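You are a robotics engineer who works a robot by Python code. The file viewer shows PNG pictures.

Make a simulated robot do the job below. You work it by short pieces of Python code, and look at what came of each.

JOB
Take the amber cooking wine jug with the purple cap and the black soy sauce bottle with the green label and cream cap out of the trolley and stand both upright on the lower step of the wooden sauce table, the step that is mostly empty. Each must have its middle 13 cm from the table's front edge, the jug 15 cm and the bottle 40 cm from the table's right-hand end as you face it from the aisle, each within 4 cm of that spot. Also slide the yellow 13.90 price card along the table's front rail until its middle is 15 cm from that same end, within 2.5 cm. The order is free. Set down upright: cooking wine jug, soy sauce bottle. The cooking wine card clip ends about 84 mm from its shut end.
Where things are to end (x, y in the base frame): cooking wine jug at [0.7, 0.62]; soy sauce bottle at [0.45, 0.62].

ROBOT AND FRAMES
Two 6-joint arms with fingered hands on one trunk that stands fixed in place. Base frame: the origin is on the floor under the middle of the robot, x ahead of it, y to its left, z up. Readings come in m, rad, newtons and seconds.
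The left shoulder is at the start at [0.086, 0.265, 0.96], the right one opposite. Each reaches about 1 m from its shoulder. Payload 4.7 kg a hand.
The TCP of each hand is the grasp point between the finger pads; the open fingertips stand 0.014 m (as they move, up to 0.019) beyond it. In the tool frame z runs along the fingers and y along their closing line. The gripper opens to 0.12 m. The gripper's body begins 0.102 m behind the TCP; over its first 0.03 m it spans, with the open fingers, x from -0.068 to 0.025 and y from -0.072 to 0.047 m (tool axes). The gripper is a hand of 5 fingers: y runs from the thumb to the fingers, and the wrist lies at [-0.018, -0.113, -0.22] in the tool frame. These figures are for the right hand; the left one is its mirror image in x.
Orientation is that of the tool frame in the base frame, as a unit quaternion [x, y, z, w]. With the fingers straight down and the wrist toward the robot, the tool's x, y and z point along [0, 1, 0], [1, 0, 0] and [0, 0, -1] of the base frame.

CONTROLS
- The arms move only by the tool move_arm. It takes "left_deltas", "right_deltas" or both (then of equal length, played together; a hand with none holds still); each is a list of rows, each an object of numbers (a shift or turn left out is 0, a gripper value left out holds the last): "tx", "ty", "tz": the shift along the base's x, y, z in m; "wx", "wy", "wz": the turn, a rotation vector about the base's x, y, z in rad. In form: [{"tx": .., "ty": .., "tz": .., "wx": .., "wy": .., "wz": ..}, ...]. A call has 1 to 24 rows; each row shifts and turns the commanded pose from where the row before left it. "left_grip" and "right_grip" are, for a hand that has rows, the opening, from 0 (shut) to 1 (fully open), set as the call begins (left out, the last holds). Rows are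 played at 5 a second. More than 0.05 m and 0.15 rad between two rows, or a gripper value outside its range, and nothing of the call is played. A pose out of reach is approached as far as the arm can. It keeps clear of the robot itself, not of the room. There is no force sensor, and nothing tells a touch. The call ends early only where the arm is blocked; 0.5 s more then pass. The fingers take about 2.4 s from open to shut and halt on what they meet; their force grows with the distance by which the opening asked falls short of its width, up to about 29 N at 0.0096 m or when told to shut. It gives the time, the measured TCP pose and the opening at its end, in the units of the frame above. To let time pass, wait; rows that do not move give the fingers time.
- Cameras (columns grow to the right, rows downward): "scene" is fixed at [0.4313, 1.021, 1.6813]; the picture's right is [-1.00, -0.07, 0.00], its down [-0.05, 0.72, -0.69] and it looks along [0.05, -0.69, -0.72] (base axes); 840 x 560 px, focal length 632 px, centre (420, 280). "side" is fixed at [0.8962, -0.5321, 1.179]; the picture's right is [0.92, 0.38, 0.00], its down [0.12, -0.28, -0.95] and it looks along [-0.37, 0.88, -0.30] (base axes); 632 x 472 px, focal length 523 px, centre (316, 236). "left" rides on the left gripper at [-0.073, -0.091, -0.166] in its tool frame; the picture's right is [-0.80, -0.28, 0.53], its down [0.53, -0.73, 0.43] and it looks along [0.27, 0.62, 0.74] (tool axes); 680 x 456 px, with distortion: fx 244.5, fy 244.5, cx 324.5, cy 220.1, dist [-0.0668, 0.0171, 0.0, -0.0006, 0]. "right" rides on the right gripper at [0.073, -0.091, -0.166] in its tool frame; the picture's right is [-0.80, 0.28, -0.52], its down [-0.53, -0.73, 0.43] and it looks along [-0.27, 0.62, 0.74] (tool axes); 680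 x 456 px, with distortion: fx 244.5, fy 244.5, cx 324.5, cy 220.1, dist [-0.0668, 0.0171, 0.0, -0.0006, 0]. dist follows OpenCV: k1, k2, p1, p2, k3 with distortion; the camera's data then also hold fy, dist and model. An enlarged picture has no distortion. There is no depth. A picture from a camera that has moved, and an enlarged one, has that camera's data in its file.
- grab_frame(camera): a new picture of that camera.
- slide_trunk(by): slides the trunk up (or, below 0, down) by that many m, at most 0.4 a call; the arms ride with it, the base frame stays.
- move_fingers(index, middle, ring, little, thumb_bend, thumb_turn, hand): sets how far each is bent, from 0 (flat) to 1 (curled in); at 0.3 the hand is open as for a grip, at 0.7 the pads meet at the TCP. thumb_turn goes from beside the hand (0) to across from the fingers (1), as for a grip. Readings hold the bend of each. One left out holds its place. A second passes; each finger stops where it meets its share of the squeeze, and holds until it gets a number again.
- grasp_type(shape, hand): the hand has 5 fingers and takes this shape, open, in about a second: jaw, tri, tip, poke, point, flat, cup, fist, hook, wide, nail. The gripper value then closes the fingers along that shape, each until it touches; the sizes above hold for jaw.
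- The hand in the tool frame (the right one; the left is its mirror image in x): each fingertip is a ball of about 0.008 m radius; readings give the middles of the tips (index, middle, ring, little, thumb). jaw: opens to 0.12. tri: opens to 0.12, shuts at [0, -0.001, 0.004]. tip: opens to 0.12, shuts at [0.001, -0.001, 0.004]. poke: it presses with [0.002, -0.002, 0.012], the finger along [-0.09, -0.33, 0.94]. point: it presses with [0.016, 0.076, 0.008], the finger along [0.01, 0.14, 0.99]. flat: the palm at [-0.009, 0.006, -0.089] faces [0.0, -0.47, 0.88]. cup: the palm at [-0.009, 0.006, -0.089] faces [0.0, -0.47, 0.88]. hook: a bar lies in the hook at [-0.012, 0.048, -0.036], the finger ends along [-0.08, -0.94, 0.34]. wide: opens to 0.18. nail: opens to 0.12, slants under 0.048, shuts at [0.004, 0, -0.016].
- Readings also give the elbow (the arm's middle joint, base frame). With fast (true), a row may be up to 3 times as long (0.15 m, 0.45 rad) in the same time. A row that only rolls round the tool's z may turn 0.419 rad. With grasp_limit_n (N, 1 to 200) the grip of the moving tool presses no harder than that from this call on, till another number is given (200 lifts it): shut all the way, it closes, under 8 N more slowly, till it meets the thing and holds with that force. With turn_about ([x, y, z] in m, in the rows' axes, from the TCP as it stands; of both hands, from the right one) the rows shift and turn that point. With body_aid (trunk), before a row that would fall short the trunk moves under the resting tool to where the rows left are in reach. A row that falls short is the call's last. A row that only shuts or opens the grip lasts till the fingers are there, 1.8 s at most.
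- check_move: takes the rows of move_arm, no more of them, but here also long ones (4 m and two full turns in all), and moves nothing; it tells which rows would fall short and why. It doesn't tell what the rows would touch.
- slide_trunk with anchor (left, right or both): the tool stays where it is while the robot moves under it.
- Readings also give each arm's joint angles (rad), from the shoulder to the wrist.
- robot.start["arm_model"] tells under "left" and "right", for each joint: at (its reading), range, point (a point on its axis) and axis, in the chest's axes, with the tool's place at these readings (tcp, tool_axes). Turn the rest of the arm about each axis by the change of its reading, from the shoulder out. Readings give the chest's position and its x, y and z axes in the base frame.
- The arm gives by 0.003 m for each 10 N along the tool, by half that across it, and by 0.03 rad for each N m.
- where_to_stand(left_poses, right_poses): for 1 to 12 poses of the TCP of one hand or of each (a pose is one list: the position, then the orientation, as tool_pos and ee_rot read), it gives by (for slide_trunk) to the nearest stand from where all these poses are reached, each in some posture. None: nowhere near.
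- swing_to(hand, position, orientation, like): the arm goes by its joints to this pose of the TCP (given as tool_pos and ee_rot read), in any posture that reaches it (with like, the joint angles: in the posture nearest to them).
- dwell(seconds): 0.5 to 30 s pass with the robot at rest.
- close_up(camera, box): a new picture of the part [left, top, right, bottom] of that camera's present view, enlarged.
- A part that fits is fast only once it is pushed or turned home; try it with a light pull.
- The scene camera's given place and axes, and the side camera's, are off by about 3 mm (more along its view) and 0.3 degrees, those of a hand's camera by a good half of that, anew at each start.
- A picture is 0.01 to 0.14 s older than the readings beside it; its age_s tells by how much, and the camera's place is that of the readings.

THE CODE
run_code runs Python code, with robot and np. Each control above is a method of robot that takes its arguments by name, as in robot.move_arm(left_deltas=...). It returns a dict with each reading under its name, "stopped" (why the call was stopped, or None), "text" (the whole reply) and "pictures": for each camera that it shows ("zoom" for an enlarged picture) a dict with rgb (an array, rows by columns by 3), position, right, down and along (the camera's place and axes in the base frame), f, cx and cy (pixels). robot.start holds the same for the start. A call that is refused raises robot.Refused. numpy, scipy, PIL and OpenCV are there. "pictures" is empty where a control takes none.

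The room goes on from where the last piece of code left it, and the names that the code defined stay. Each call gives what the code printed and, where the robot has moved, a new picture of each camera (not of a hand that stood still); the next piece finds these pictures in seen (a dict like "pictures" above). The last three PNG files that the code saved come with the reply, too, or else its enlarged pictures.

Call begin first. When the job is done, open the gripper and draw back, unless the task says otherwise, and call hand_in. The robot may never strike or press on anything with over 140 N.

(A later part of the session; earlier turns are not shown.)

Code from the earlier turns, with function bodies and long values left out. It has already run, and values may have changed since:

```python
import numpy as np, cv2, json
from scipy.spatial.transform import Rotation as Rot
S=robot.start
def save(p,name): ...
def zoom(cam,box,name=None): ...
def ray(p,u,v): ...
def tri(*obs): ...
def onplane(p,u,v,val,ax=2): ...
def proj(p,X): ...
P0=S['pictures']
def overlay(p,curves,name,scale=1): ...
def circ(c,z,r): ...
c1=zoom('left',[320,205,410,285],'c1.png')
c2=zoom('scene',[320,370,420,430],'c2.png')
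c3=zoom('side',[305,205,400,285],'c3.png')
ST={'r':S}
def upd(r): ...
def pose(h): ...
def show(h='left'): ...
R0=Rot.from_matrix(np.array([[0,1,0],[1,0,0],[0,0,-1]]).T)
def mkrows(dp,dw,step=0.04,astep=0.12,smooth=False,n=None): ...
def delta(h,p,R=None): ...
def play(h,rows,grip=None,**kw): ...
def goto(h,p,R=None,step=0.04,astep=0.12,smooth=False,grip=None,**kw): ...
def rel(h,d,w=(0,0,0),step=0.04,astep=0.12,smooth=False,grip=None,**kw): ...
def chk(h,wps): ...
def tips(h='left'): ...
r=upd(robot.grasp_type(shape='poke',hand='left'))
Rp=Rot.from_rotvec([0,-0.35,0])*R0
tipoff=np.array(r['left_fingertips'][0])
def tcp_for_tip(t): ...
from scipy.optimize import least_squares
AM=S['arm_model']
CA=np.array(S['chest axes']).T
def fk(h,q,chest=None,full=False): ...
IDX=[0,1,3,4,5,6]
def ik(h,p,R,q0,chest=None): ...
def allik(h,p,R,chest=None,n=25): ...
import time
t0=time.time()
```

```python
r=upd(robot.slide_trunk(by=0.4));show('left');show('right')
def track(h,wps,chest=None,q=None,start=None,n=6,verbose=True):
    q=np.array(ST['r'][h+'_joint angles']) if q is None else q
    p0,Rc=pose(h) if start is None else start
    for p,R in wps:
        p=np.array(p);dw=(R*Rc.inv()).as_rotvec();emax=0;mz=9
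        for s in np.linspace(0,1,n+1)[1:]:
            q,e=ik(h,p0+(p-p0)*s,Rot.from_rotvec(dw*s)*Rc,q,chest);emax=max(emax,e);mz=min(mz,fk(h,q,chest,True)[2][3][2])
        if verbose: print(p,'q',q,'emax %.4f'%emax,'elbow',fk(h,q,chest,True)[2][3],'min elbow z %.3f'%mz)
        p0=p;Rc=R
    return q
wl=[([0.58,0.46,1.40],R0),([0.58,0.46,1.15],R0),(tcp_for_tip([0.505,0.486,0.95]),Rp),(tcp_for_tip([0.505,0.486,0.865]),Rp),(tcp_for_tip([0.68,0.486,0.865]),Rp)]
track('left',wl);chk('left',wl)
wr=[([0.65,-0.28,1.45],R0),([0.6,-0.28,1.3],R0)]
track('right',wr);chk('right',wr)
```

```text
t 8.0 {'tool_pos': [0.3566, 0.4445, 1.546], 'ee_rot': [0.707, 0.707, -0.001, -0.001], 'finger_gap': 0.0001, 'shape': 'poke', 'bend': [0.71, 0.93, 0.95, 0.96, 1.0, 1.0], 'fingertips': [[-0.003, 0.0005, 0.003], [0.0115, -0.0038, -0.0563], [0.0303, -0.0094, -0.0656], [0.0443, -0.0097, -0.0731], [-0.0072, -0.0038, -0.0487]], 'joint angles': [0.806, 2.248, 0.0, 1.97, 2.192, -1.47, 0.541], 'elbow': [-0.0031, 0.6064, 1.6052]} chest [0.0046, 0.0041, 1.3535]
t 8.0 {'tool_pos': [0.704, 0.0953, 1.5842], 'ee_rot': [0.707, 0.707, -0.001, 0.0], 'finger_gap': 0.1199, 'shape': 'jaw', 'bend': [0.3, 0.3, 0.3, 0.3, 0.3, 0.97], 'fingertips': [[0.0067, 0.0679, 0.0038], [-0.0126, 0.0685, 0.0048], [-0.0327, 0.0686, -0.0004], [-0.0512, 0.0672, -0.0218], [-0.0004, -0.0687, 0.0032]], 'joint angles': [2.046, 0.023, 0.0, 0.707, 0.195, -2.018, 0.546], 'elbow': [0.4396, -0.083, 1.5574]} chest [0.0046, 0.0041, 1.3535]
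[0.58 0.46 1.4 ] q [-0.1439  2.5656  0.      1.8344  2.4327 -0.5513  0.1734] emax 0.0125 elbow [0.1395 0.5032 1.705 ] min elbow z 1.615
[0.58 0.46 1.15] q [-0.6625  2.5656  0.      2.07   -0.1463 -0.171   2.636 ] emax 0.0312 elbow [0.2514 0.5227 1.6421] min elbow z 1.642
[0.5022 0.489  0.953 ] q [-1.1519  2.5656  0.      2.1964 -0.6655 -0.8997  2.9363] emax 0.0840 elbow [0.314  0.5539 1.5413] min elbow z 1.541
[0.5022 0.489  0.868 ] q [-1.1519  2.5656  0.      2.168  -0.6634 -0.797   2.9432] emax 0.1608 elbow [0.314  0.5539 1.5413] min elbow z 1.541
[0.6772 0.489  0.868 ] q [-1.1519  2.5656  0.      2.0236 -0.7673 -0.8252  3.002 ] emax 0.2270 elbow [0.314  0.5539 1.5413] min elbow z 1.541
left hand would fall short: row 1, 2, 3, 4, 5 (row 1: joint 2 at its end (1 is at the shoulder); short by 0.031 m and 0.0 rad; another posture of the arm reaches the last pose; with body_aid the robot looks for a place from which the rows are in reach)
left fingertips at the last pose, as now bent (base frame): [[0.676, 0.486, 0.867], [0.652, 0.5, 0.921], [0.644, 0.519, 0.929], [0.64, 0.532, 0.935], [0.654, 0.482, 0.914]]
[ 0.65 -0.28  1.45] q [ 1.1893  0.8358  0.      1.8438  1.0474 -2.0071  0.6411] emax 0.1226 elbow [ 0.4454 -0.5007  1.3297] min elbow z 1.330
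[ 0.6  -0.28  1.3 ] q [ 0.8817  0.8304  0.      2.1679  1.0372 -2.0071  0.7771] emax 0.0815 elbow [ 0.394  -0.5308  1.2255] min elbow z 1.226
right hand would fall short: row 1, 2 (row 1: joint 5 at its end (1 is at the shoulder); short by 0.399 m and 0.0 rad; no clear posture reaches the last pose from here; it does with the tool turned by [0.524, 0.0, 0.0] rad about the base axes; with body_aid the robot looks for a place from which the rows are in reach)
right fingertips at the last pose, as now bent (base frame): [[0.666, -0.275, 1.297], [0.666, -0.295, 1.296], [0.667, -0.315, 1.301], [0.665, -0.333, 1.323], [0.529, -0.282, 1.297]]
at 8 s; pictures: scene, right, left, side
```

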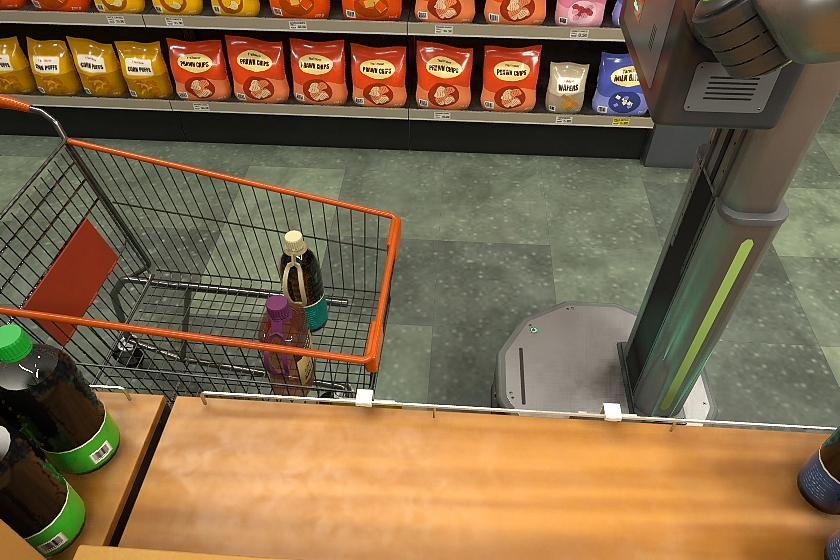

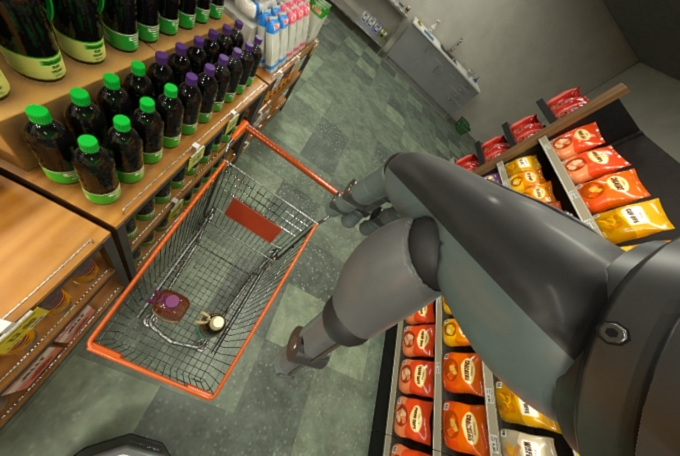

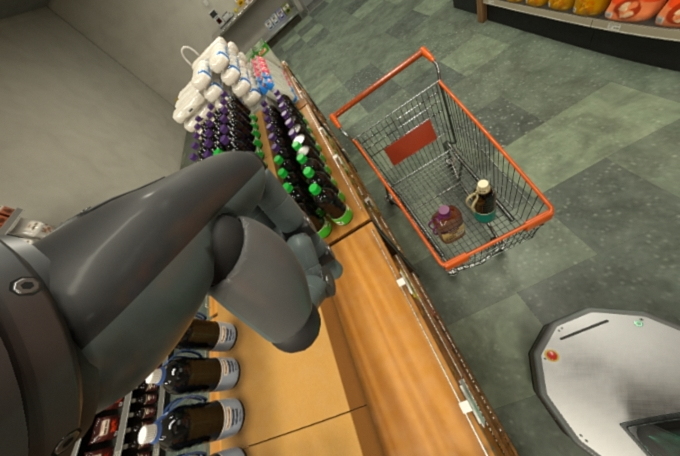

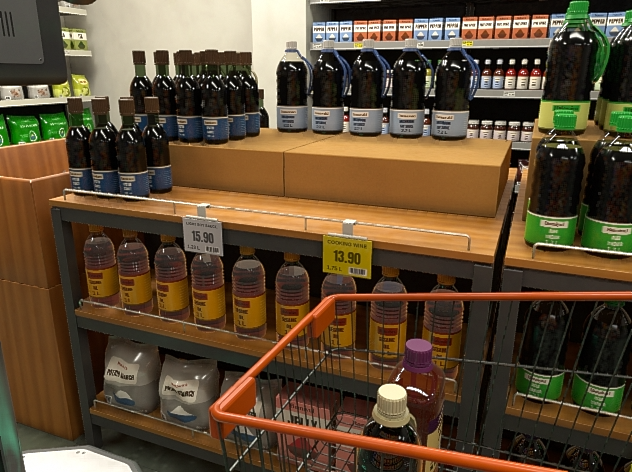

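```python
for q in allik('right',[0.62,-0.27,1.2],R0): print('R',q,fk('right',q,None,True)[2][3])
for q in allik('left',[0.58,0.45,1.2],Rp): print('L',q,fk('left',q,None,True)[2][3])
def jpath(h,q1):
    q0=np.array(ST['r'][h+'_joint angles'])
    for s in np.linspace(0,1,6):
        p,R,pts=fk(h,q0+(q1-q0)*s,None,True);print(' tcp',p,'elbow',pts[3],'wrist',pts[5])
qR,e=ik('right',np.array([0.62,-0.27,1.2]),R0,[0.8,0.2,0,1.8,0.2,-1.8,0.3]);print(qR,e);jpath('right',qR)
qL,e=ik('left',np.array([0.58,0.45,1.2]),Rp,[0.4,0.9,0,2.0,0.7,-1.3,0.4]);print(qL,e);jpath('left',qL)
```

```text
L [ 0.2679  1.2843  0.      2.301   0.8191 -1.2418  0.8231] [0.171  0.6728 1.2502]
L [-0.6077  2.5378  0.      2.2491 -0.2533 -0.5984  2.6912] [0.2361 0.5292 1.6462]
L [ 0.2676  1.2846  0.      2.3011 -2.3226  1.2413 -2.3182] [0.1709 0.6728 1.2503]
[ 0.7285  0.5893  0.      2.147   0.693  -2.0071  0.5656] 0.04440656979805734
 tcp [0.7001 0.0925 1.5877] elbow [ 0.4419 -0.0798  1.5574] wrist [0.5862 0.0747 1.8077]
 tcp [0.7565 0.0114 1.5282] elbow [ 0.4986 -0.155   1.4739] wrist [ 0.6422 -0.0366  1.7434]
 tcp [ 0.7804 -0.0786  1.4507] elbow [ 0.5216 -0.2351  1.3775] wrist [ 0.6605 -0.1414  1.659 ]
 tcp [ 0.7664 -0.1649  1.3629] elbow [ 0.5082 -0.316   1.2796] wrist [ 0.6399 -0.2292  1.5667]
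 tcp [ 0.7149 -0.2372  1.2733] elbow [ 0.4601 -0.3934  1.1918] wrist [ 0.5853 -0.2936  1.4776]
 tcp [ 0.6298 -0.2896  1.1895] elbow [ 0.3833 -0.4636  1.1241] wrist [ 0.5044 -0.3335  1.3992]
[ 0.2679  1.2843  0.      2.301   0.8191 -1.2418  0.8231] 1.057350283759275e-14
 tcp [0.3528 0.4437 1.5494] elbow [-0.0036  0.6065  1.6041] wrist [0.239  0.4612 1.7696]
 tcp [0.4257 0.4752 1.4792] elbow [0.0602 0.644  1.5601] wrist [0.3084 0.4807 1.6981]
 tcp [0.4863 0.4898 1.4032] elbow [0.1127 0.6708 1.498 ] wrist [0.3592 0.4905 1.6167]
 tcp [0.5327 0.4881 1.3274] elbow [0.15   0.6853 1.4222] wrist [0.3904 0.491  1.531 ]
 tcp [0.5639 0.4732 1.2578] elbow [0.1697 0.6862 1.3376] wrist [0.4026 0.4831 1.4465]
 tcp [0.58 0.45 1.2 ] elbow [0.171  0.6728 1.2502] wrist [0.3979 0.4679 1.3681]
at 8 s; pictures: none, as the robot has not moved
```

```python
qR,e=ik('right',np.array([0.62,-0.30,1.25]),Rot.from_rotvec([0,-0.7,0])*R0,[0.6,0.5,0,2.0,0.5,-1.5,0.4]);print(qR,e);jpath('right',qR)
if e<1e-3:
    r=upd(robot.swing_to(hand='right',position=[0.62,-0.30,1.25],orientation=list((Rot.from_rotvec([0,-0.7,0])*R0).as_quat()),like=list(qR)));show('right')
    r=upd(robot.swing_to(hand='left',position=[0.58,0.45,1.2],orientation=list(Rp.as_quat()),like=list(qL)));show('left')
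    wl=[(tcp_for_tip([0.505,0.486,0.95]),Rp),(tcp_for_tip([0.505,0.486,0.865]),Rp),(tcp_for_tip([0.68,0.486,0.865]),Rp)]
    track('left',wl);chk('left',wl)
```

```text
[ 0.5282  0.5629  0.      2.502   0.2417 -1.6422  0.5088] 2.671944021316591e-07
 tcp [0.7001 0.0925 1.5877] elbow [ 0.4419 -0.0798  1.5574] wrist [0.5862 0.0747 1.8077]
 tcp [0.7794 0.0031 1.5321] elbow [ 0.5029 -0.158   1.4567] wrist [ 0.6374 -0.0402  1.7312]
 tcp [ 0.8132 -0.1001  1.4586] elbow [ 0.5206 -0.2414  1.3417] wrist [ 0.6409 -0.1467  1.6313]
 tcp [ 0.7945 -0.1964  1.3796] elbow [ 0.4924 -0.3248  1.2282] wrist [ 0.5958 -0.2312  1.5246]
 tcp [ 0.7267 -0.2667  1.3074] elbow [ 0.4219 -0.4027  1.1316] wrist [ 0.5093 -0.2876  1.4256]
 tcp [ 0.62 -0.3   1.25] elbow [ 0.3189 -0.4706  1.0648] wrist [ 0.3914 -0.3179  1.3454]
Traceback (most recent call last):
  File "code10", line 4, in <module>
    r=upd(robot.swing_to(hand='right',position=[0.62,-0.30,1.25],orientation=list((Rot.from_rotvec([0,-0.7,0])*R0).as_quat()),like=list(qR)));show('right')
          ~~~~~~~~~~~~~~^^^^^^^^^^^^^^^^^^^^^^^^^^^^^^^^^^^^^^^^^^^^^^^^^^^^^^^^^^^^^^^^^^^^^^^^^^^^^^^^^^^^^^^^^^^^^^^^^^^^^^^^^^^^^^^^^^^^
Refused: it found no way there; nothing moved
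at 8 s; pictures: scene, side
```

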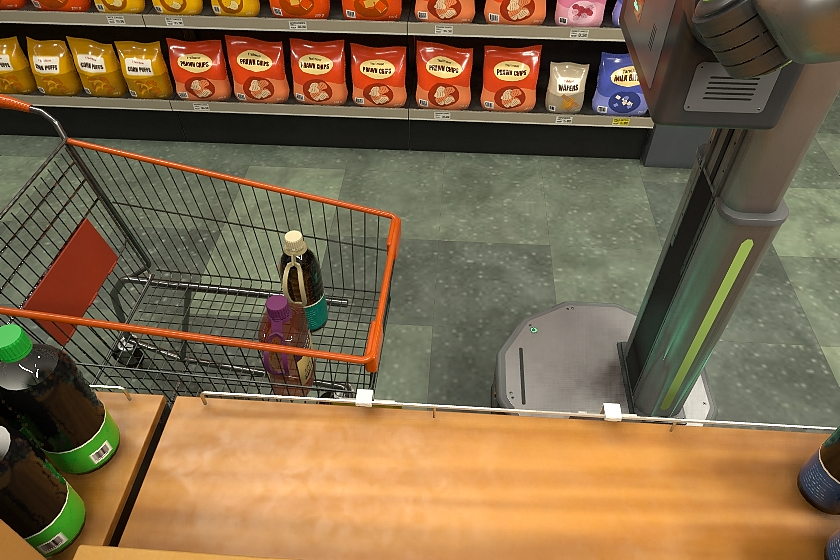

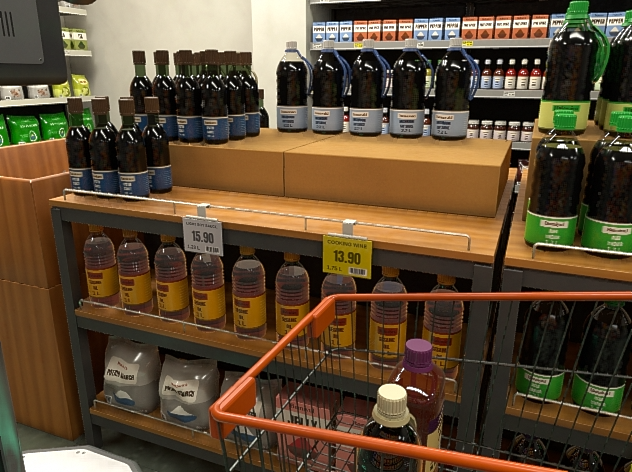

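```python
Rr=Rot.from_rotvec([0,-0.6,0])*R0
pr=np.array([0.75,-0.30,1.30])
qR,e=ik('right',pr,Rr,[0.6,0.5,0,2.0,0.5,-1.5,0.4]);print(qR,e);jpath('right',qR)
r=upd(robot.swing_to(hand='right',position=list(pr),orientation=list(Rr.as_quat()),like=list(qR)));show('right')
r=upd(robot.swing_to(hand='left',position=[0.58,0.45,1.2],orientation=list(Rp.as_quat()),like=list(qL)));show('left')
wl=[(tcp_for_tip([0.505,0.486,0.95]),Rp),(tcp_for_tip([0.505,0.486,0.865]),Rp),(tcp_for_tip([0.68,0.486,0.865]),Rp)]
track('left',wl);chk('left',wl)
```

```text
[ 0.8067  0.532   0.      2.0611  0.3019 -1.5868  0.3958] 3.6119068678074726e-10
 tcp [0.7001 0.0925 1.5877] elbow [ 0.4419 -0.0798  1.5574] wrist [0.5862 0.0747 1.8077]
 tcp [0.7758 0.0145 1.5436] elbow [ 0.4958 -0.1485  1.4786] wrist [ 0.6394 -0.0272  1.7469]
 tcp [ 0.8217 -0.0759  1.4858] elbow [ 0.5205 -0.2216  1.388 ] wrist [ 0.6601 -0.1246  1.668 ]
 tcp [ 0.8319 -0.1667  1.4212] elbow [ 0.5134 -0.296   1.2948] wrist [ 0.6466 -0.2087  1.5811]
 tcp [ 0.8065 -0.2449  1.3574] elbow [ 0.4754 -0.3681  1.2082] wrist [ 0.6019 -0.2738  1.4953]
 tcp [ 0.75 -0.3   1.3 ] elbow [ 0.4104 -0.4349  1.137 ] wrist [ 0.5321 -0.3179  1.4178]
Traceback (most recent call last):
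  File "code11", line 5, in <module>
    r=upd(robot.swing_to(hand='right',position=list(pr),orientation=list(Rr.as_quat()),like=list(qR)));show('right')
          ~~~~~~~~~~~~~~^^^^^^^^^^^^^^^^^^^^^^^^^^^^^^^^^^^^^^^^^^^^^^^^^^^^^^^^^^^^^^^^^^^^^^^^^^^^^
Refused: it found no way there; nothing moved
at 8 s; pictures: scene, side
```

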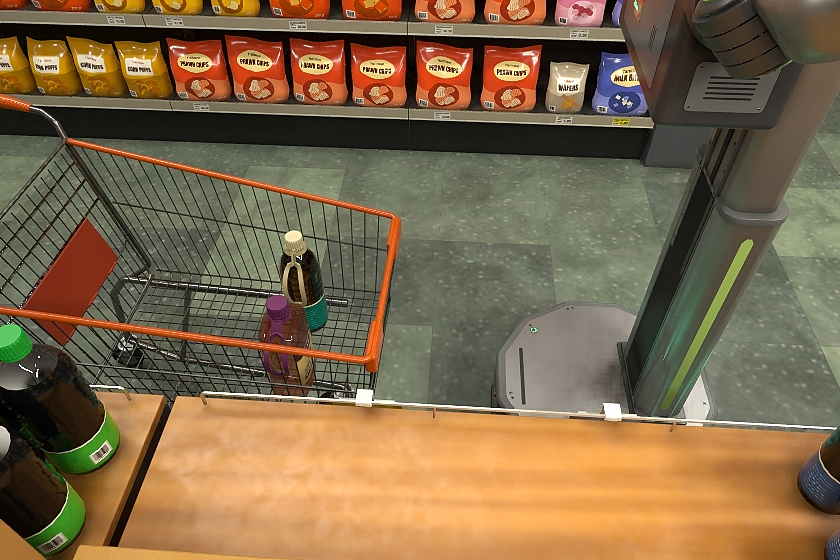

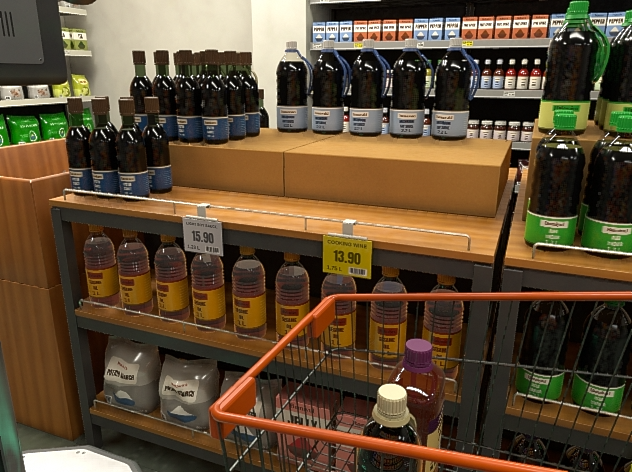

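```python
def jwps(h,q1,n=6):
    q0=np.array(ST['r'][h+'_joint angles']);out=[]
    for s in np.linspace(0,1,n+1)[1:]:
        p,R=fk(h,q0+(q1-q0)*s);out.append((p,Rot.from_matrix(R)))
    return out
def wprows(h,wps,step=0.045,astep=0.13):
    p0,Rc=pose(h);rows=[]
    for p,R in wps:
        rows+=mkrows(np.array(p)-p0,(R*Rc.inv()).as_rotvec(),step,astep);p0=np.array(p);Rc=R
    return rows
wr=jwps('right',qR);c=chk('right',wr)
wl=jwps('left',qL);c=chk('left',wl)
```

```text
every row is in reach
right fingertips at the last pose, as now bent (base frame): [[0.806, -0.295, 1.336], [0.806, -0.315, 1.335], [0.804, -0.335, 1.34], [0.79, -0.353, 1.357], [0.692, -0.302, 1.259]]
every row is in reach
left fingertips at the last pose, as now bent (base frame): [[0.579, 0.447, 1.199], [0.555, 0.461, 1.253], [0.547, 0.48, 1.261], [0.543, 0.494, 1.267], [0.557, 0.443, 1.246]]
at 8 s; pictures: scene, side
```

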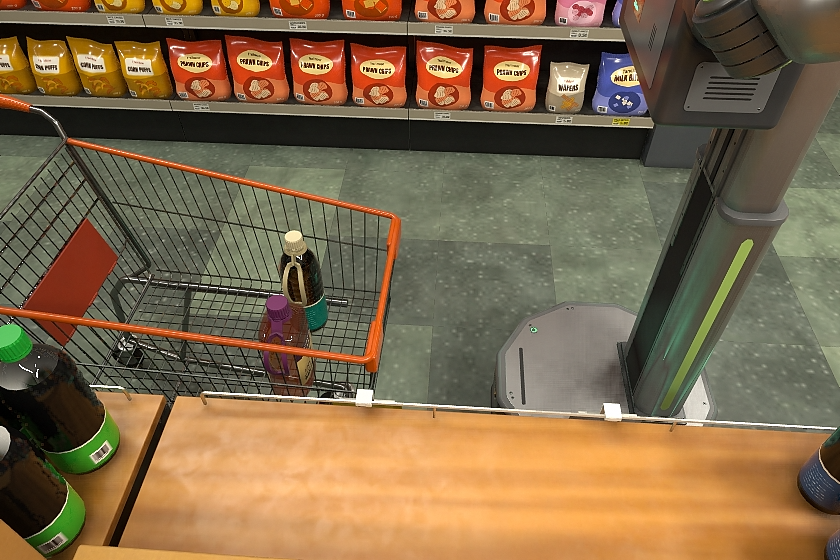

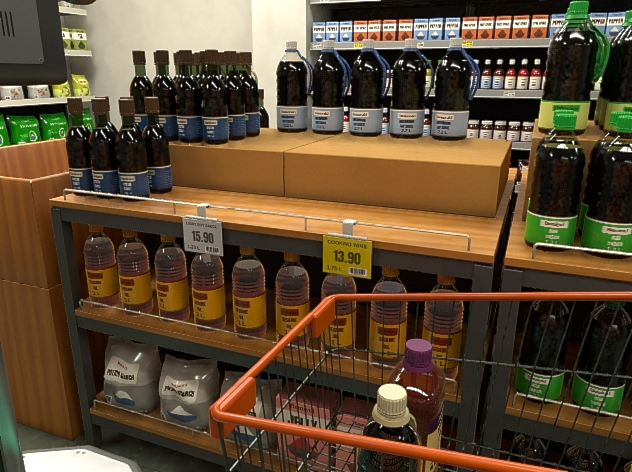

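```python
r=play('right',wprows('right',wr));show('right')
r=play('left',wprows('left',wl));show('left')
wl=[(tcp_for_tip([0.505,0.486,0.95]),Rp),(tcp_for_tip([0.505,0.486,0.865]),Rp),(tcp_for_tip([0.68,0.486,0.865]),Rp)]
track('left',wl);c=chk('left',wl)
```

```text
t 11.7 {'tool_pos': [0.7482, -0.3036, 1.2993], 'ee_rot': [0.674, 0.675, 0.213, 0.211], 'finger_gap': 0.1199, 'shape': 'jaw', 'bend': [0.3, 0.3, 0.3, 0.3, 0.3, 0.97], 'fingertips': [[0.0067, 0.0679, 0.0038], [-0.0126, 0.0685, 0.0048], [-0.0327, 0.0686, -0.0004], [-0.0512, 0.0672, -0.0218], [-0.0004, -0.0687, 0.0032]], 'joint angles': [0.798, 0.541, 0.0, 2.075, 0.307, -1.578, 0.405], 'elbow': [0.4052, -0.4409, 1.1377]} chest [0.003, -0.0008, 1.3532]
t 13.7 {'tool_pos': [0.4558, 0.4809, 1.4458], 'ee_rot': [0.706, 0.707, 0.039, -0.011], 'finger_gap': 0.0001, 'shape': 'poke', 'bend': [0.71, 0.93, 0.95, 0.96, 1.0, 1.0], 'fingertips': [[-0.003, -0.0015, 0.0028], [0.0115, -0.0038, -0.0563], [0.0303, -0.0094, -0.0656], [0.0443, -0.0097, -0.0731], [-0.0072, -0.0038, -0.0487]], 'joint angles': [0.696, 1.932, 0.0, 2.073, 1.777, -1.454, 0.641], 'elbow': [0.0905, 0.6614, 1.5227]} chest [0.0045, 0.0011, 1.3528]
[0.5022 0.489  0.953 ] q [-0.2589  0.9372  0.      2.1617  0.44   -0.7828  0.5712] emax 0.0352 elbow [0.009  0.6084 1.1041] min elbow z 1.104
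[0.5022 0.489  0.868 ] q [-0.2649  0.7341  0.      1.9849  0.4467 -0.6592  0.3231] emax 0.0000 elbow [-0.0047  0.5497  1.0417] min elbow z 1.042
[0.6772 0.489  0.868 ] q [ 0.1521  0.6055  0.      1.5845  0.5439 -0.7332  0.0778] emax 0.0000 elbow [0.1684 0.5056 1.0115] min elbow z 1.011
left hand would fall short: row 1, 2, 3 (row 1: the arm can't take that pose from this posture; short by 0.494 m and 0.314 rad; another posture of the arm reaches the last pose; with body_aid the robot looks for a place from which the rows are in reach)
left fingertips at the last pose, as now bent (base frame): [[0.677, 0.487, 0.864], [0.654, 0.501, 0.918], [0.646, 0.52, 0.926], [0.643, 0.534, 0.932], [0.656, 0.483, 0.911]]
at 14 s; pictures: scene, right, left, side
```

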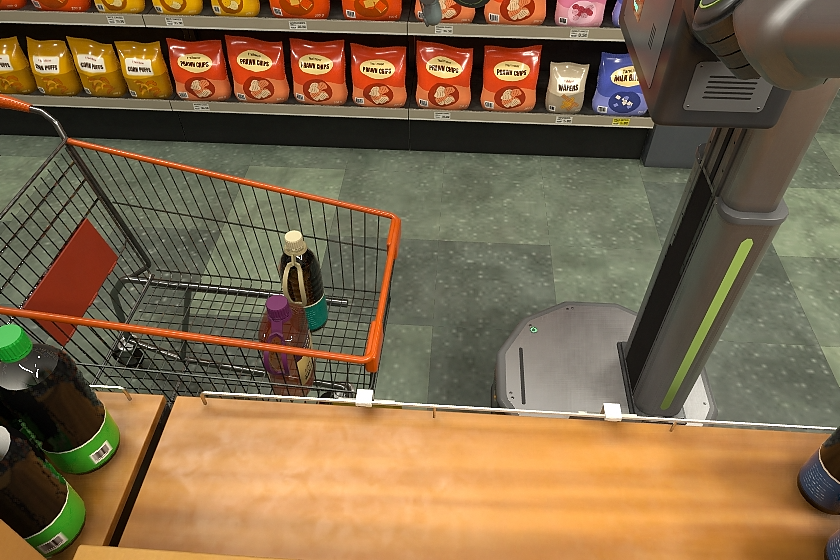

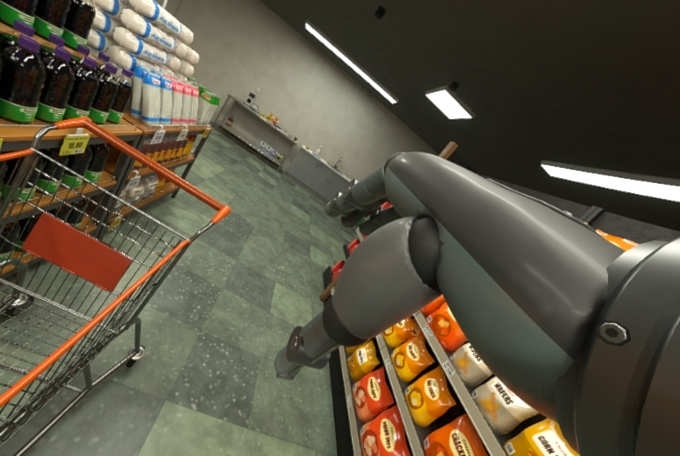

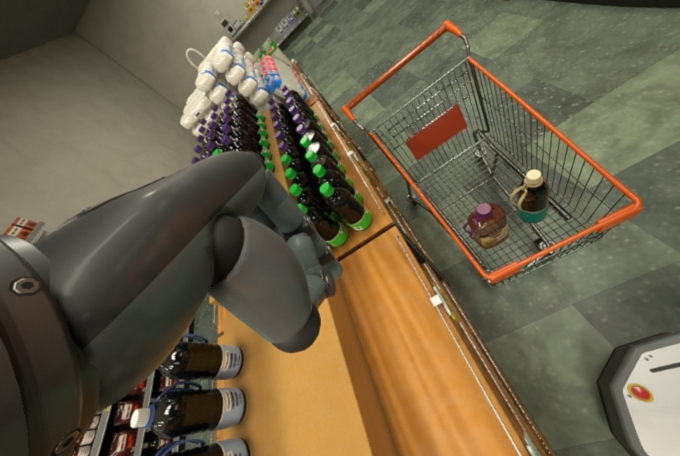

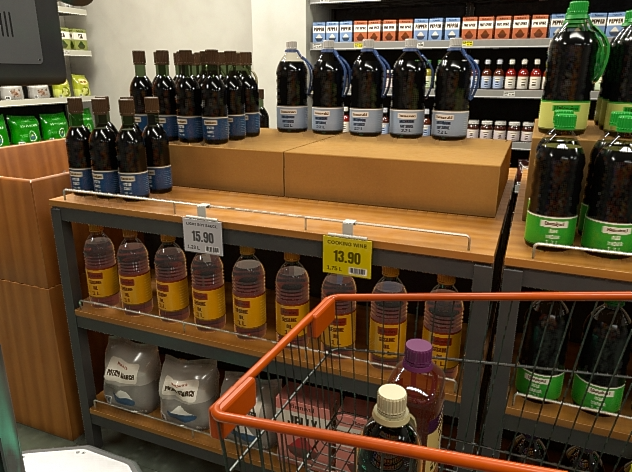

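```python
print(ST['r']['text'][:600])
qL,e=ik('left',np.array([0.62,0.45,1.15]),Rp,[0.4,0.9,0,2.0,0.7,-1.3,0.4]);print(qL,e);jpath('left',qL)
r=upd(robot.swing_to(hand='left',position=[0.62,0.45,1.15],orientation=list(Rp.as_quat()),like=list(qL)));show('left')
track('left',wl);c=chk('left',wl)
```

```text
time: 13.7
left_tool_pos: [0.4558, 0.4809, 1.4458]
left_ee_rot: [0.706, 0.707, 0.039, -0.011]
left_finger_gap: 0.0001
left_shape: poke
left_bend: [0.71, 0.93, 0.95, 0.96, 1.0, 1.0]
left_fingertips: [[-0.003, -0.0015, 0.0028], [0.0115, -0.0038, -0.0563], [0.0303, -0.0094, -0.0656], [0.0443, -0.0097, -0.0731], [-0.0072, -0.0038, -0.0487]]
left_joint angles: [0.696, 1.932, 0.0, 2.073, 1.777, -1.454, 0.641]
left_elbow: [0.0905, 0.6614, 1.5227]
left hand out of reach, approached as far as the arm can: row 4 (row 4: the arm can't take that pose from this posture; short by 0.02 m and 0.0 rad)
right_t
[ 0.2911  1.0568  0.      2.1822  0.7108 -1.275   0.6303] 4.4985186375335164e-10
 tcp [0.4527 0.4788 1.4478] elbow [0.0937 0.659  1.523 ] wrist [0.3301 0.4813 1.6639]
 tcp [0.5063 0.4875 1.3893] elbow [0.1386 0.6757 1.4624] wrist [0.3736 0.493  1.5993]
 tcp [0.5505 0.4872 1.3275] elbow [0.1724 0.6816 1.3928] wrist [0.4063 0.4974 1.5295]
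 tcp [0.5844 0.4794 1.2654] elbow [0.1938 0.6762 1.3176] wrist [0.4277 0.4945 1.4576]
 tcp [0.6075 0.4663 1.2055] elbow [0.2021 0.6591 1.2405] wrist [0.438  0.4845 1.3862]
 tcp [0.62 0.45 1.15] elbow [0.1978 0.6304 1.1655] wrist [0.4379 0.4679 1.3181]
t 18.2 {'tool_pos': [0.619, 0.45, 1.1508], 'ee_rot': [0.696, 0.696, 0.122, 0.123], 'finger_gap': 0.0001, 'shape': 'poke', 'bend': [0.71, 0.93, 0.95, 0.96, 1.0, 1.0], 'fingertips': [[-0.003, -0.0015, 0.0028], [0.0115, -0.0038, -0.0563], [0.0303, -0.0094, -0.0656], [0.0443, -0.0097, -0.0731], [-0.0072, -0.0038, -0.0487]], 'joint angles': [0.288, 1.068, 0.0, 2.196, 0.714, -1.274, 0.646], 'elbow': [0.1936, 0.632, 1.1703]} chest [0.0052, 0.0012, 1.3528]
[0.5022 0.489  0.953 ] q [-0.2608  0.9379  0.      2.1631  0.4387 -0.7822  0.5729] emax 0.0000 elbow [0.0091 0.6086 1.1044] min elbow z 1.104
[0.5022 0.489  0.868 ] q [-0.2666  0.7343  0.      1.9863  0.4459 -0.6588  0.3241] emax 0.0000 elbow [-0.0047  0.5499  1.0419] min elbow z 1.042
[0.6772 0.489  0.868 ] q [ 0.1504  0.6058  0.      1.5867  0.5434 -0.7334  0.0789] emax 0.0000 elbow [0.1684 0.5058 1.0114] min elbow z 1.011
every row is in reach
left fingertips at the last pose, as now bent (base frame): [[0.678, 0.486, 0.864], [0.655, 0.5, 0.918], [0.647, 0.519, 0.926], [0.644, 0.533, 0.932], [0.658, 0.482, 0.912]]
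at 18 s; pictures: scene, left, side
```

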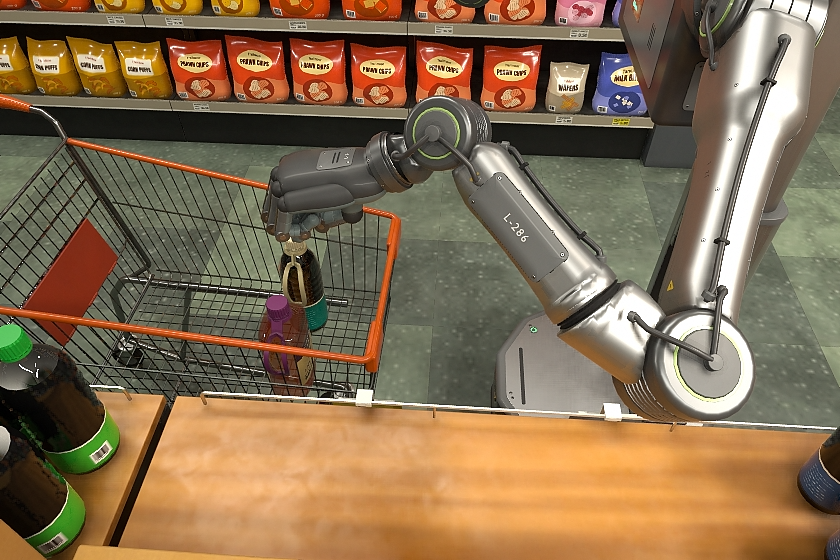

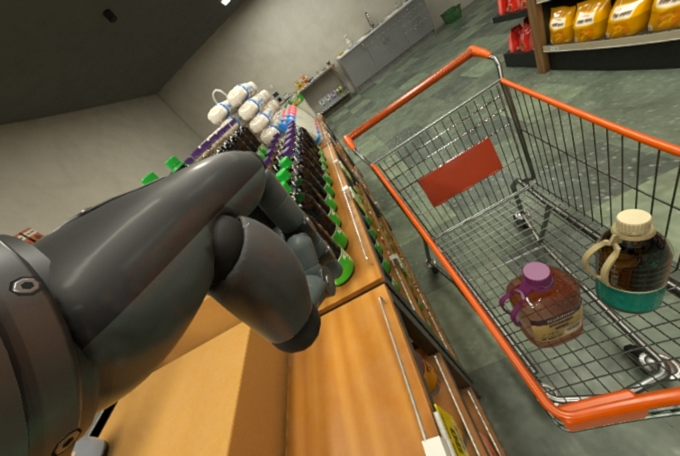

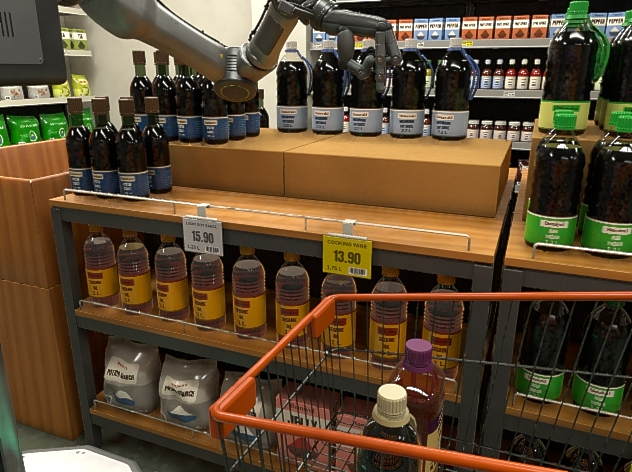

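```python
sd=seen['side'];sc=seen['scene']
for uv in [(160,192),(134,196),(107,194),(82,192)]: print(uv,onplane(sd,*uv,0.836))
print('scene',onplane(P0['scene'],798,480,.836),onplane(P0['scene'],826,545,.836))
b=onplane(sd,160,190,.836);print('top',onplane(sd,152,97,b[1],1))
b=onplane(sd,134,194,.836);print('top',onplane(sd,127,97,b[1],1))
print('step top front',onplane(sd,285,152,0.788,1),onplane(sd,503,167,0.788,1),onplane(sd,285,198,0.836),onplane(sd,495,216,0.836))
h=onplane(sd,503,167,0.788,1)[2]
for uv in [(216,143),(292,132),(328,134),(366,136),(407,138),(449,140)]: print(uv,onplane(sd,*uv,h))
for yaw in (0,0.25,0.5,0.75):
    Rt=Rot.from_rotvec([0,0,yaw])*Rp
    print('yaw',yaw)
    track('left',[(np.array(t)-Rt.apply(tipoff),Rt) for t in ([0.515,0.486,0.93],[0.515,0.486,0.865],[0.68,0.486,0.865])])
```

```text
(160, 192) [-0.1223  0.7026  0.836 ]
(134, 196) [-0.1577  0.6307  0.836 ]
(107, 194) [-0.2489  0.6209  0.836 ]
(82, 192) [-0.3377  0.613   0.836 ]
scene [-0.0763  0.5694  0.836 ] [-0.0817  0.6605  0.836 ]
top [-0.1385  0.7252  1.1097]
top [-0.1638  0.6514  1.1123]
step top front [0.2536 0.788  0.9649] [0.8323 0.788  0.9615] [0.2569 0.7758 0.836 ] [0.8253 0.8011 0.836 ]
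(216, 143) [-0.0464  0.9016  0.9615]
(292, 132) [0.0423 1.2855 0.9615]
(328, 134) [0.1924 1.2756 0.9615]
(366, 136) [0.3397 1.2691 0.9615]
(407, 138) [0.4877 1.267  0.9615]
(449, 140) [0.63   1.2663 0.9615]
yaw 0
[0.5122 0.489  0.933 ] q [-0.2364  0.8718  0.      2.1071  0.4493 -0.77    0.4901] emax 0.0000 elbow [0.0142 0.5915 1.0813] min elbow z 1.081
[0.5122 0.489  0.868 ] q [-0.2418  0.7267  0.      1.9687  0.4546 -0.6687  0.3093] emax 0.0000 elbow [0.005  0.5479 1.038 ] min elbow z 1.038
[0.6772 0.489  0.868 ] q [ 0.1504  0.6058  0.      1.5867  0.5434 -0.7334  0.0789] emax 0.0000 elbow [0.1684 0.5058 1.0114] min elbow z 1.011
yaw 0.25
[0.5115 0.4882 0.933 ] q [-0.2003  0.7346  0.      2.1864  0.1622 -1.0209  0.6995] emax 0.0000 elbow [0.0222 0.5512 1.038 ] min elbow z 1.038
[0.5115 0.4882 0.868 ] q [-0.2248  0.6054  0.      2.0433  0.1056 -0.8645  0.5995] emax 0.0000 elbow [0.0079 0.5074 1.0055] min elbow z 1.005
[0.6765 0.4882 0.868 ] q [ 0.1538  0.5161  0.      1.6579  0.1501 -0.8607  0.4428] emax 0.0000 elbow [0.1713 0.4733 0.9915] min elbow z 0.989
yaw 0.5
[0.5111 0.4873 0.933 ] q [-0.1392  0.5743  0.      2.2256 -0.075  -1.2646  0.7875] emax 0.0000 elbow [0.044  0.4976 0.9944] min elbow z 0.994
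[0.5111 0.4873 0.868 ] q [-0.1815  0.4681  0.      2.0794 -0.157  -1.0727  0.7565] emax 0.0000 elbow [0.0239 0.4577 0.9735] min elbow z 0.973
[0.6761 0.4873 0.868 ] q [ 0.1856  0.4171  0.      1.6784 -0.1557 -1.0256  0.6895] emax 0.0000 elbow [0.1862 0.4345 0.9758] min elbow z 0.967
yaw 0.75
[0.5109 0.4863 0.933 ] q [-0.0639  0.4183  0.      2.2201 -0.3132 -1.4637  0.8338] emax 0.0000 elbow [0.0759 0.4393 0.9619] min elbow z 0.962
[0.5109 0.4863 0.868 ] q [-0.1187  0.3368  0.      2.0736 -0.3908 -1.261   0.8653] emax 0.0000 elbow [0.0511 0.4068 0.9495] min elbow z 0.950
[0.6759 0.4863 0.868 ] q [ 0.2408  0.3251  0.      1.6472 -0.4033 -1.1936  0.8793] emax 0.0000 elbow [0.2106 0.3959 0.9683] min elbow z 0.949
at 18 s; pictures: none, as the robot has not moved
```

```python
for ch in (1.40,1.45):
  for yaw,tilt in ((0.4,-0.35),(0.6,-0.35),(0.5,-0.2)):
    Rt=Rot.from_rotvec([0,0,yaw])*Rot.from_rotvec([0,tilt,0])*R0
    print('ch',ch,'yaw',yaw,tilt)
    track('left',[(np.array(t)-Rt.apply(tipoff),Rt) for t in ([0.58,0.486,1.0],[0.518,0.486,0.92],[0.518,0.486,0.865],[0.68,0.486,0.865])],chest=ch)
```

```text
ch 1.4 yaw 0.4 -0.35
[0.5762 0.4877 1.003 ] q [ 0.0127  0.6224  0.      2.1108  0.0581 -1.2381  0.7019] emax 0.0000 elbow [0.1069 0.5157 1.0539] min elbow z 1.054
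[0.5142 0.4877 0.923 ] q [-0.1841  0.5291  0.      2.079  -0.0492 -1.017   0.7007] emax 0.0000 elbow [0.0208 0.482  1.0332] min elbow z 1.033
[0.5142 0.4877 0.868 ] q [-0.1992  0.4512  0.      1.9411 -0.1075 -0.8625  0.6778] emax 0.0000 elbow [0.013  0.4524 1.0184] min elbow z 1.018
[0.6762 0.4877 0.868 ] q [ 0.1647  0.4099  0.      1.5531 -0.0945 -0.8301  0.6103] emax 0.0000 elbow [0.1743 0.4338 1.0196] min elbow z 1.012
ch 1.4 yaw 0.6 -0.35
[0.576  0.4869 1.003 ] q [ 0.0638  0.505   0.      2.1165 -0.1452 -1.4026  0.7659] emax 0.0000 elbow [0.1295 0.4726 1.0295] min elbow z 1.029
[0.514  0.4869 0.923 ] q [-0.1401  0.4179  0.      2.0904 -0.2453 -1.1765  0.7956] emax 0.0000 elbow [0.0389 0.4402 1.01  ] min elbow z 1.010
[0.514  0.4869 0.868 ] q [-0.163   0.3543  0.      1.9517 -0.3137 -1.0141  0.8177] emax 0.0000 elbow [0.0283 0.4148 1.0006] min elbow z 1.001
[0.676  0.4869 0.868 ] q [ 0.1973  0.3389  0.      1.5478 -0.3227 -0.9664  0.8124] emax 0.0000 elbow [0.1889 0.4045 1.0121] min elbow z 0.998
ch 1.4 yaw 0.5 -0.2
[0.5765 0.4875 1.0034] q [ 0.1075  0.6257  0.      2.0838  0.1198 -1.4681  0.7348] emax 0.0000 elbow [0.1471 0.5153 1.0599] min elbow z 1.060
[0.5145 0.4875 0.9234] q [-0.0981  0.5415  0.      2.0804  0.0192 -1.2673  0.7299] emax 0.0000 elbow [0.0585 0.4873 1.0334] min elbow z 1.033
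[0.5145 0.4875 0.8684] q [-0.1236  0.4633  0.      1.9523 -0.0428 -1.114   0.7006] emax 0.0000 elbow [0.0466 0.4579 1.0178] min elbow z 1.018
[0.6765 0.4875 0.8684] q [ 0.2384  0.4156  0.      1.5303 -0.0517 -1.0479  0.6391] emax 0.0000 elbow [0.206  0.4334 1.0291] min elbow z 1.015
ch 1.45 yaw 0.4 -0.35
[0.5762 0.4877 1.003 ] q [-0.0254  0.543   0.      2.0133 -0.0036 -1.1049  0.6675] emax 0.0000 elbow [0.0904 0.4878 1.0841] min elbow z 1.084
[0.5142 0.4877 0.923 ] q [-0.1985  0.4576  0.      1.9543 -0.1022 -0.8765  0.6788] emax 0.0000 elbow [0.0133 0.4549 1.0695] min elbow z 1.070
[0.5142 0.4877 0.868 ] q [-0.1985  0.3947  0.      1.801  -0.1637 -0.7222  0.6809] emax 0.0000 elbow [0.0127 0.4304 1.0585] min elbow z 1.059
[0.6762 0.4877 0.868 ] q [ 0.1666  0.371   0.      1.4093 -0.1555 -0.6897  0.6408] emax 0.0000 elbow [0.1754 0.4183 1.0635] min elbow z 1.054
ch 1.45 yaw 0.6 -0.35
[0.576  0.4869 1.003 ] q [ 0.0185  0.4379  0.      2.0184 -0.208  -1.2577  0.7662] emax 0.0000 elbow [0.1097 0.4478 1.0643] min elbow z 1.064
[0.514  0.4869 0.923 ] q [-0.1617  0.3594  0.      1.965  -0.3073 -1.0286  0.8145] emax 0.0000 elbow [0.0289 0.4169 1.0513] min elbow z 1.051
[0.514  0.4869 0.868 ] q [-0.1678  0.309   0.      1.8112 -0.3836 -0.8729  0.863 ] emax 0.0000 elbow [0.0261 0.3965 1.0445] min elbow z 1.044
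[0.676  0.4869 0.868 ] q [ 0.1968  0.3066  0.      1.4036 -0.3979 -0.832   0.8812] emax 0.0000 elbow [0.1888 0.3914 1.0576] min elbow z 1.043
ch 1.45 yaw 0.5 -0.2
[0.5765 0.4875 1.0034] q [ 0.0621  0.55    0.      1.996   0.0521 -1.3394  0.7005] emax 0.0000 elbow [0.1285 0.4893 1.0891] min elbow z 1.089
[0.5145 0.4875 0.9234] q [-0.122   0.4698  0.      1.9646 -0.0376 -1.128   0.7024] emax 0.0000 elbow [0.0474 0.4604 1.069 ] min elbow z 1.069
[0.5145 0.4875 0.8684] q [-0.132   0.4056  0.      1.8208 -0.094  -0.9733  0.6922] emax 0.0000 elbow [0.0424 0.4355 1.0577] min elbow z 1.058
[0.6765 0.4875 0.8684] q [ 0.2344  0.3771  0.      1.3948 -0.1002 -0.9092  0.6573] emax 0.0000 elbow [0.2047 0.4184 1.0723] min elbow z 1.056
at 18 s; pictures: none, as the robot has not moved
```

```python
def play(h,rows,grip=None,**kw):
    for i in range(0,len(rows),24):
        a={h+'_deltas':rows[i:i+24]}
        if grip is not None: a[h+'_grip']=grip
        r=upd(robot.move_arm(**a,**kw))
        if r.get('stopped') or 'out of reach' in r['text']:
            print(r['text']);raise RuntimeError('short')
    return r
r=upd(robot.slide_trunk(by=0.05))
Rp=Rot.from_rotvec([0,0,0.5])*Rot.from_rotvec([0,-0.33,0])*R0
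tipoff=np.array(r['left_fingertips'][0])
goto('left',tcp_for_tip([0.60,0.47,1.05]),Rp)
goto('left',tcp_for_tip([0.515,0.486,0.91]),Rp,step=0.03)
print(tips());show()
a=zoom('side',[270,130,430,250],'a.png');b=zoom('scene',[300,300,480,420],'b.png')
overlay(a,[tips()[:1]],'a.png');overlay(b,[tips()[:1]],'b.png')
```

```text
at [0.5958 0.4728 1.0559] err [-0.0032 -0.0001  0.0028] rot err [-0.005   0.0047  0.0007] gap 0.0001 elbow [0.1656, 0.505, 1.0602]
at [0.5157 0.4893 0.9117] err [ 0.0017  0.0004 -0.0014] rot err [ 0.0013 -0.0009 -0.0016] gap 0.0001 elbow [0.0271, 0.4622, 1.0208]
[[0.5167 0.4864 0.9086]
 [0.491  0.4889 0.9637]
 [0.4747 0.5014 0.9707]
 [0.4656 0.5124 0.9777]
 [0.5021 0.4737 0.9565]]
t 23.0 {'tool_pos': [0.5157, 0.4893, 0.9117], 'ee_rot': [0.504, 0.848, 0.142, 0.084], 'finger_gap': 0.0001, 'shape': 'poke', 'bend': [0.71, 0.93, 0.95, 0.96, 1.0, 1.0], 'fingertips': [[-0.003, -0.0015, 0.0028], [0.0115, -0.0038, -0.0563], [0.0303, -0.0094, -0.0656], [0.0443, -0.0097, -0.0731], [-0.0072, -0.0038, -0.0487]], 'joint angles': [-0.168, 0.469, 0.0, 2.063, -0.143, -1.079, 0.749], 'elbow': [0.0271, 0.4622, 1.0208]} chest [0.0049, 0.0008, 1.4038]
at 23 s; pictures: scene, right, left, side, a.png, b.png
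```

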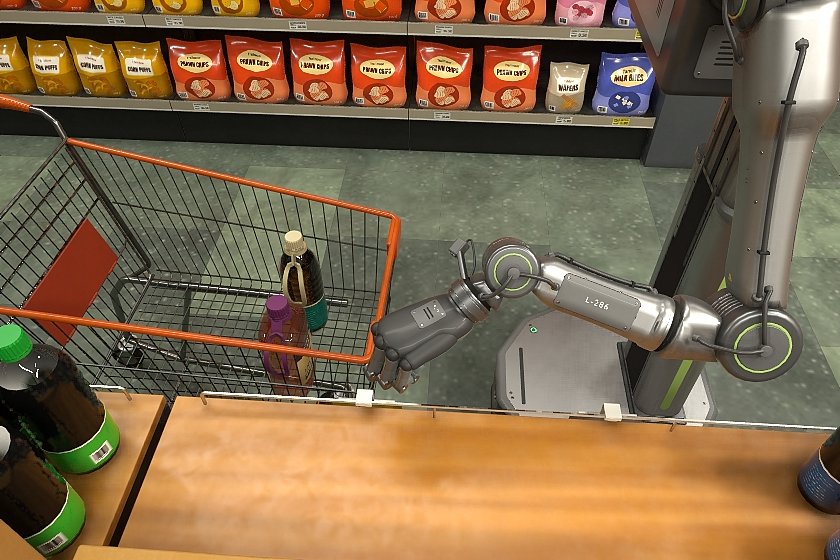

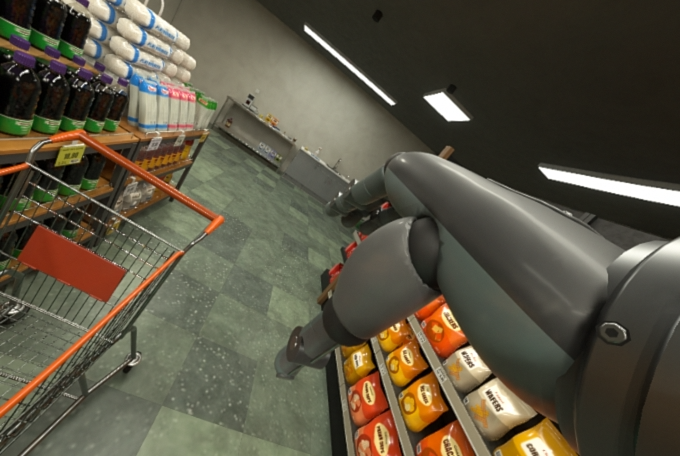

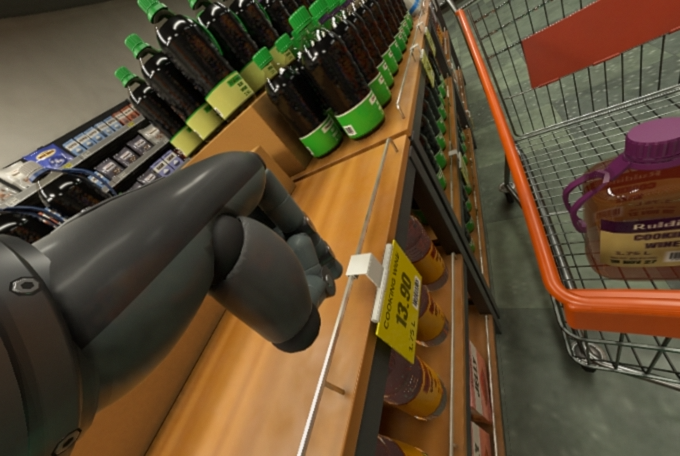

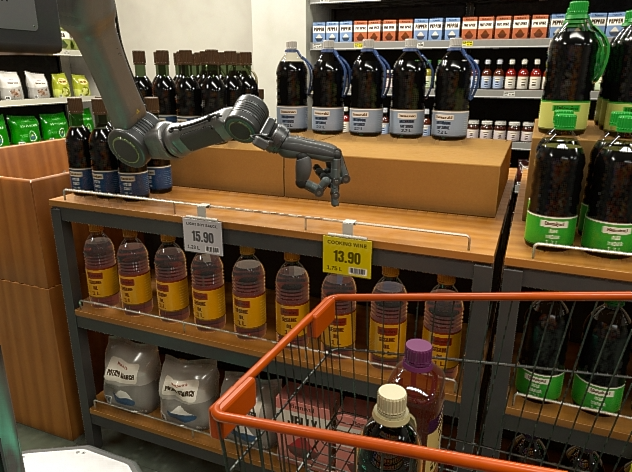

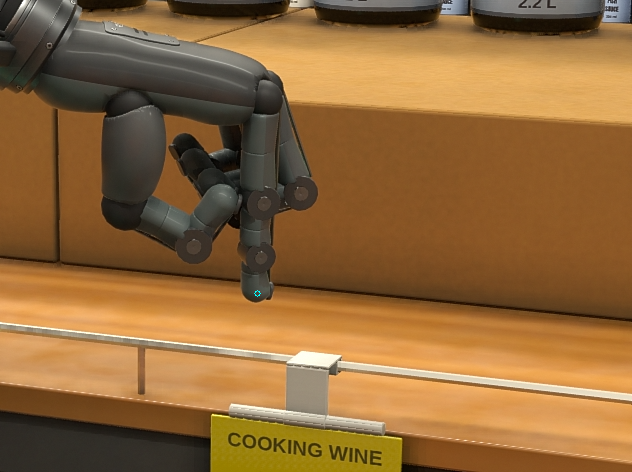

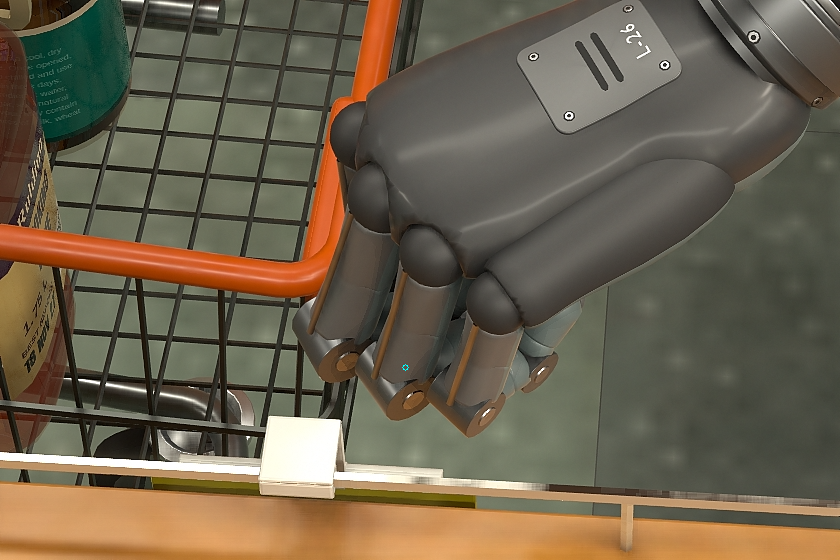

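```python
lf=zoom('left',[320,225,420,305],'lf.png')
goto('left',tcp_for_tip([0.515,0.486,0.866]),Rp,step=0.012)
print(tips()[0])
a=zoom('side',[290,160,420,290],'a.png')
rel('left',[0.04,0,0],step=0.005)
print(tips()[0])
b=zoom('side',[290,160,420,290],'b.png')
```

```text
at [0.5157 0.4892 0.8705] err [0.0017 0.0003 0.0014] rot err [ 0.0013 -0.0009 -0.0016] gap 0.0001 elbow [0.0217, 0.4377, 1.0144]
[0.5167 0.4863 0.8674]
at [0.5543 0.4876 0.8688] rot vs R0 [ 0.0832 -0.3243  0.4937] gap 0.0001 elbow [0.0604, 0.4331, 1.0093]
[0.5588 0.4873 0.865 ]
at 27 s; pictures: scene, left, side, lf.png, a.png, b.png
```

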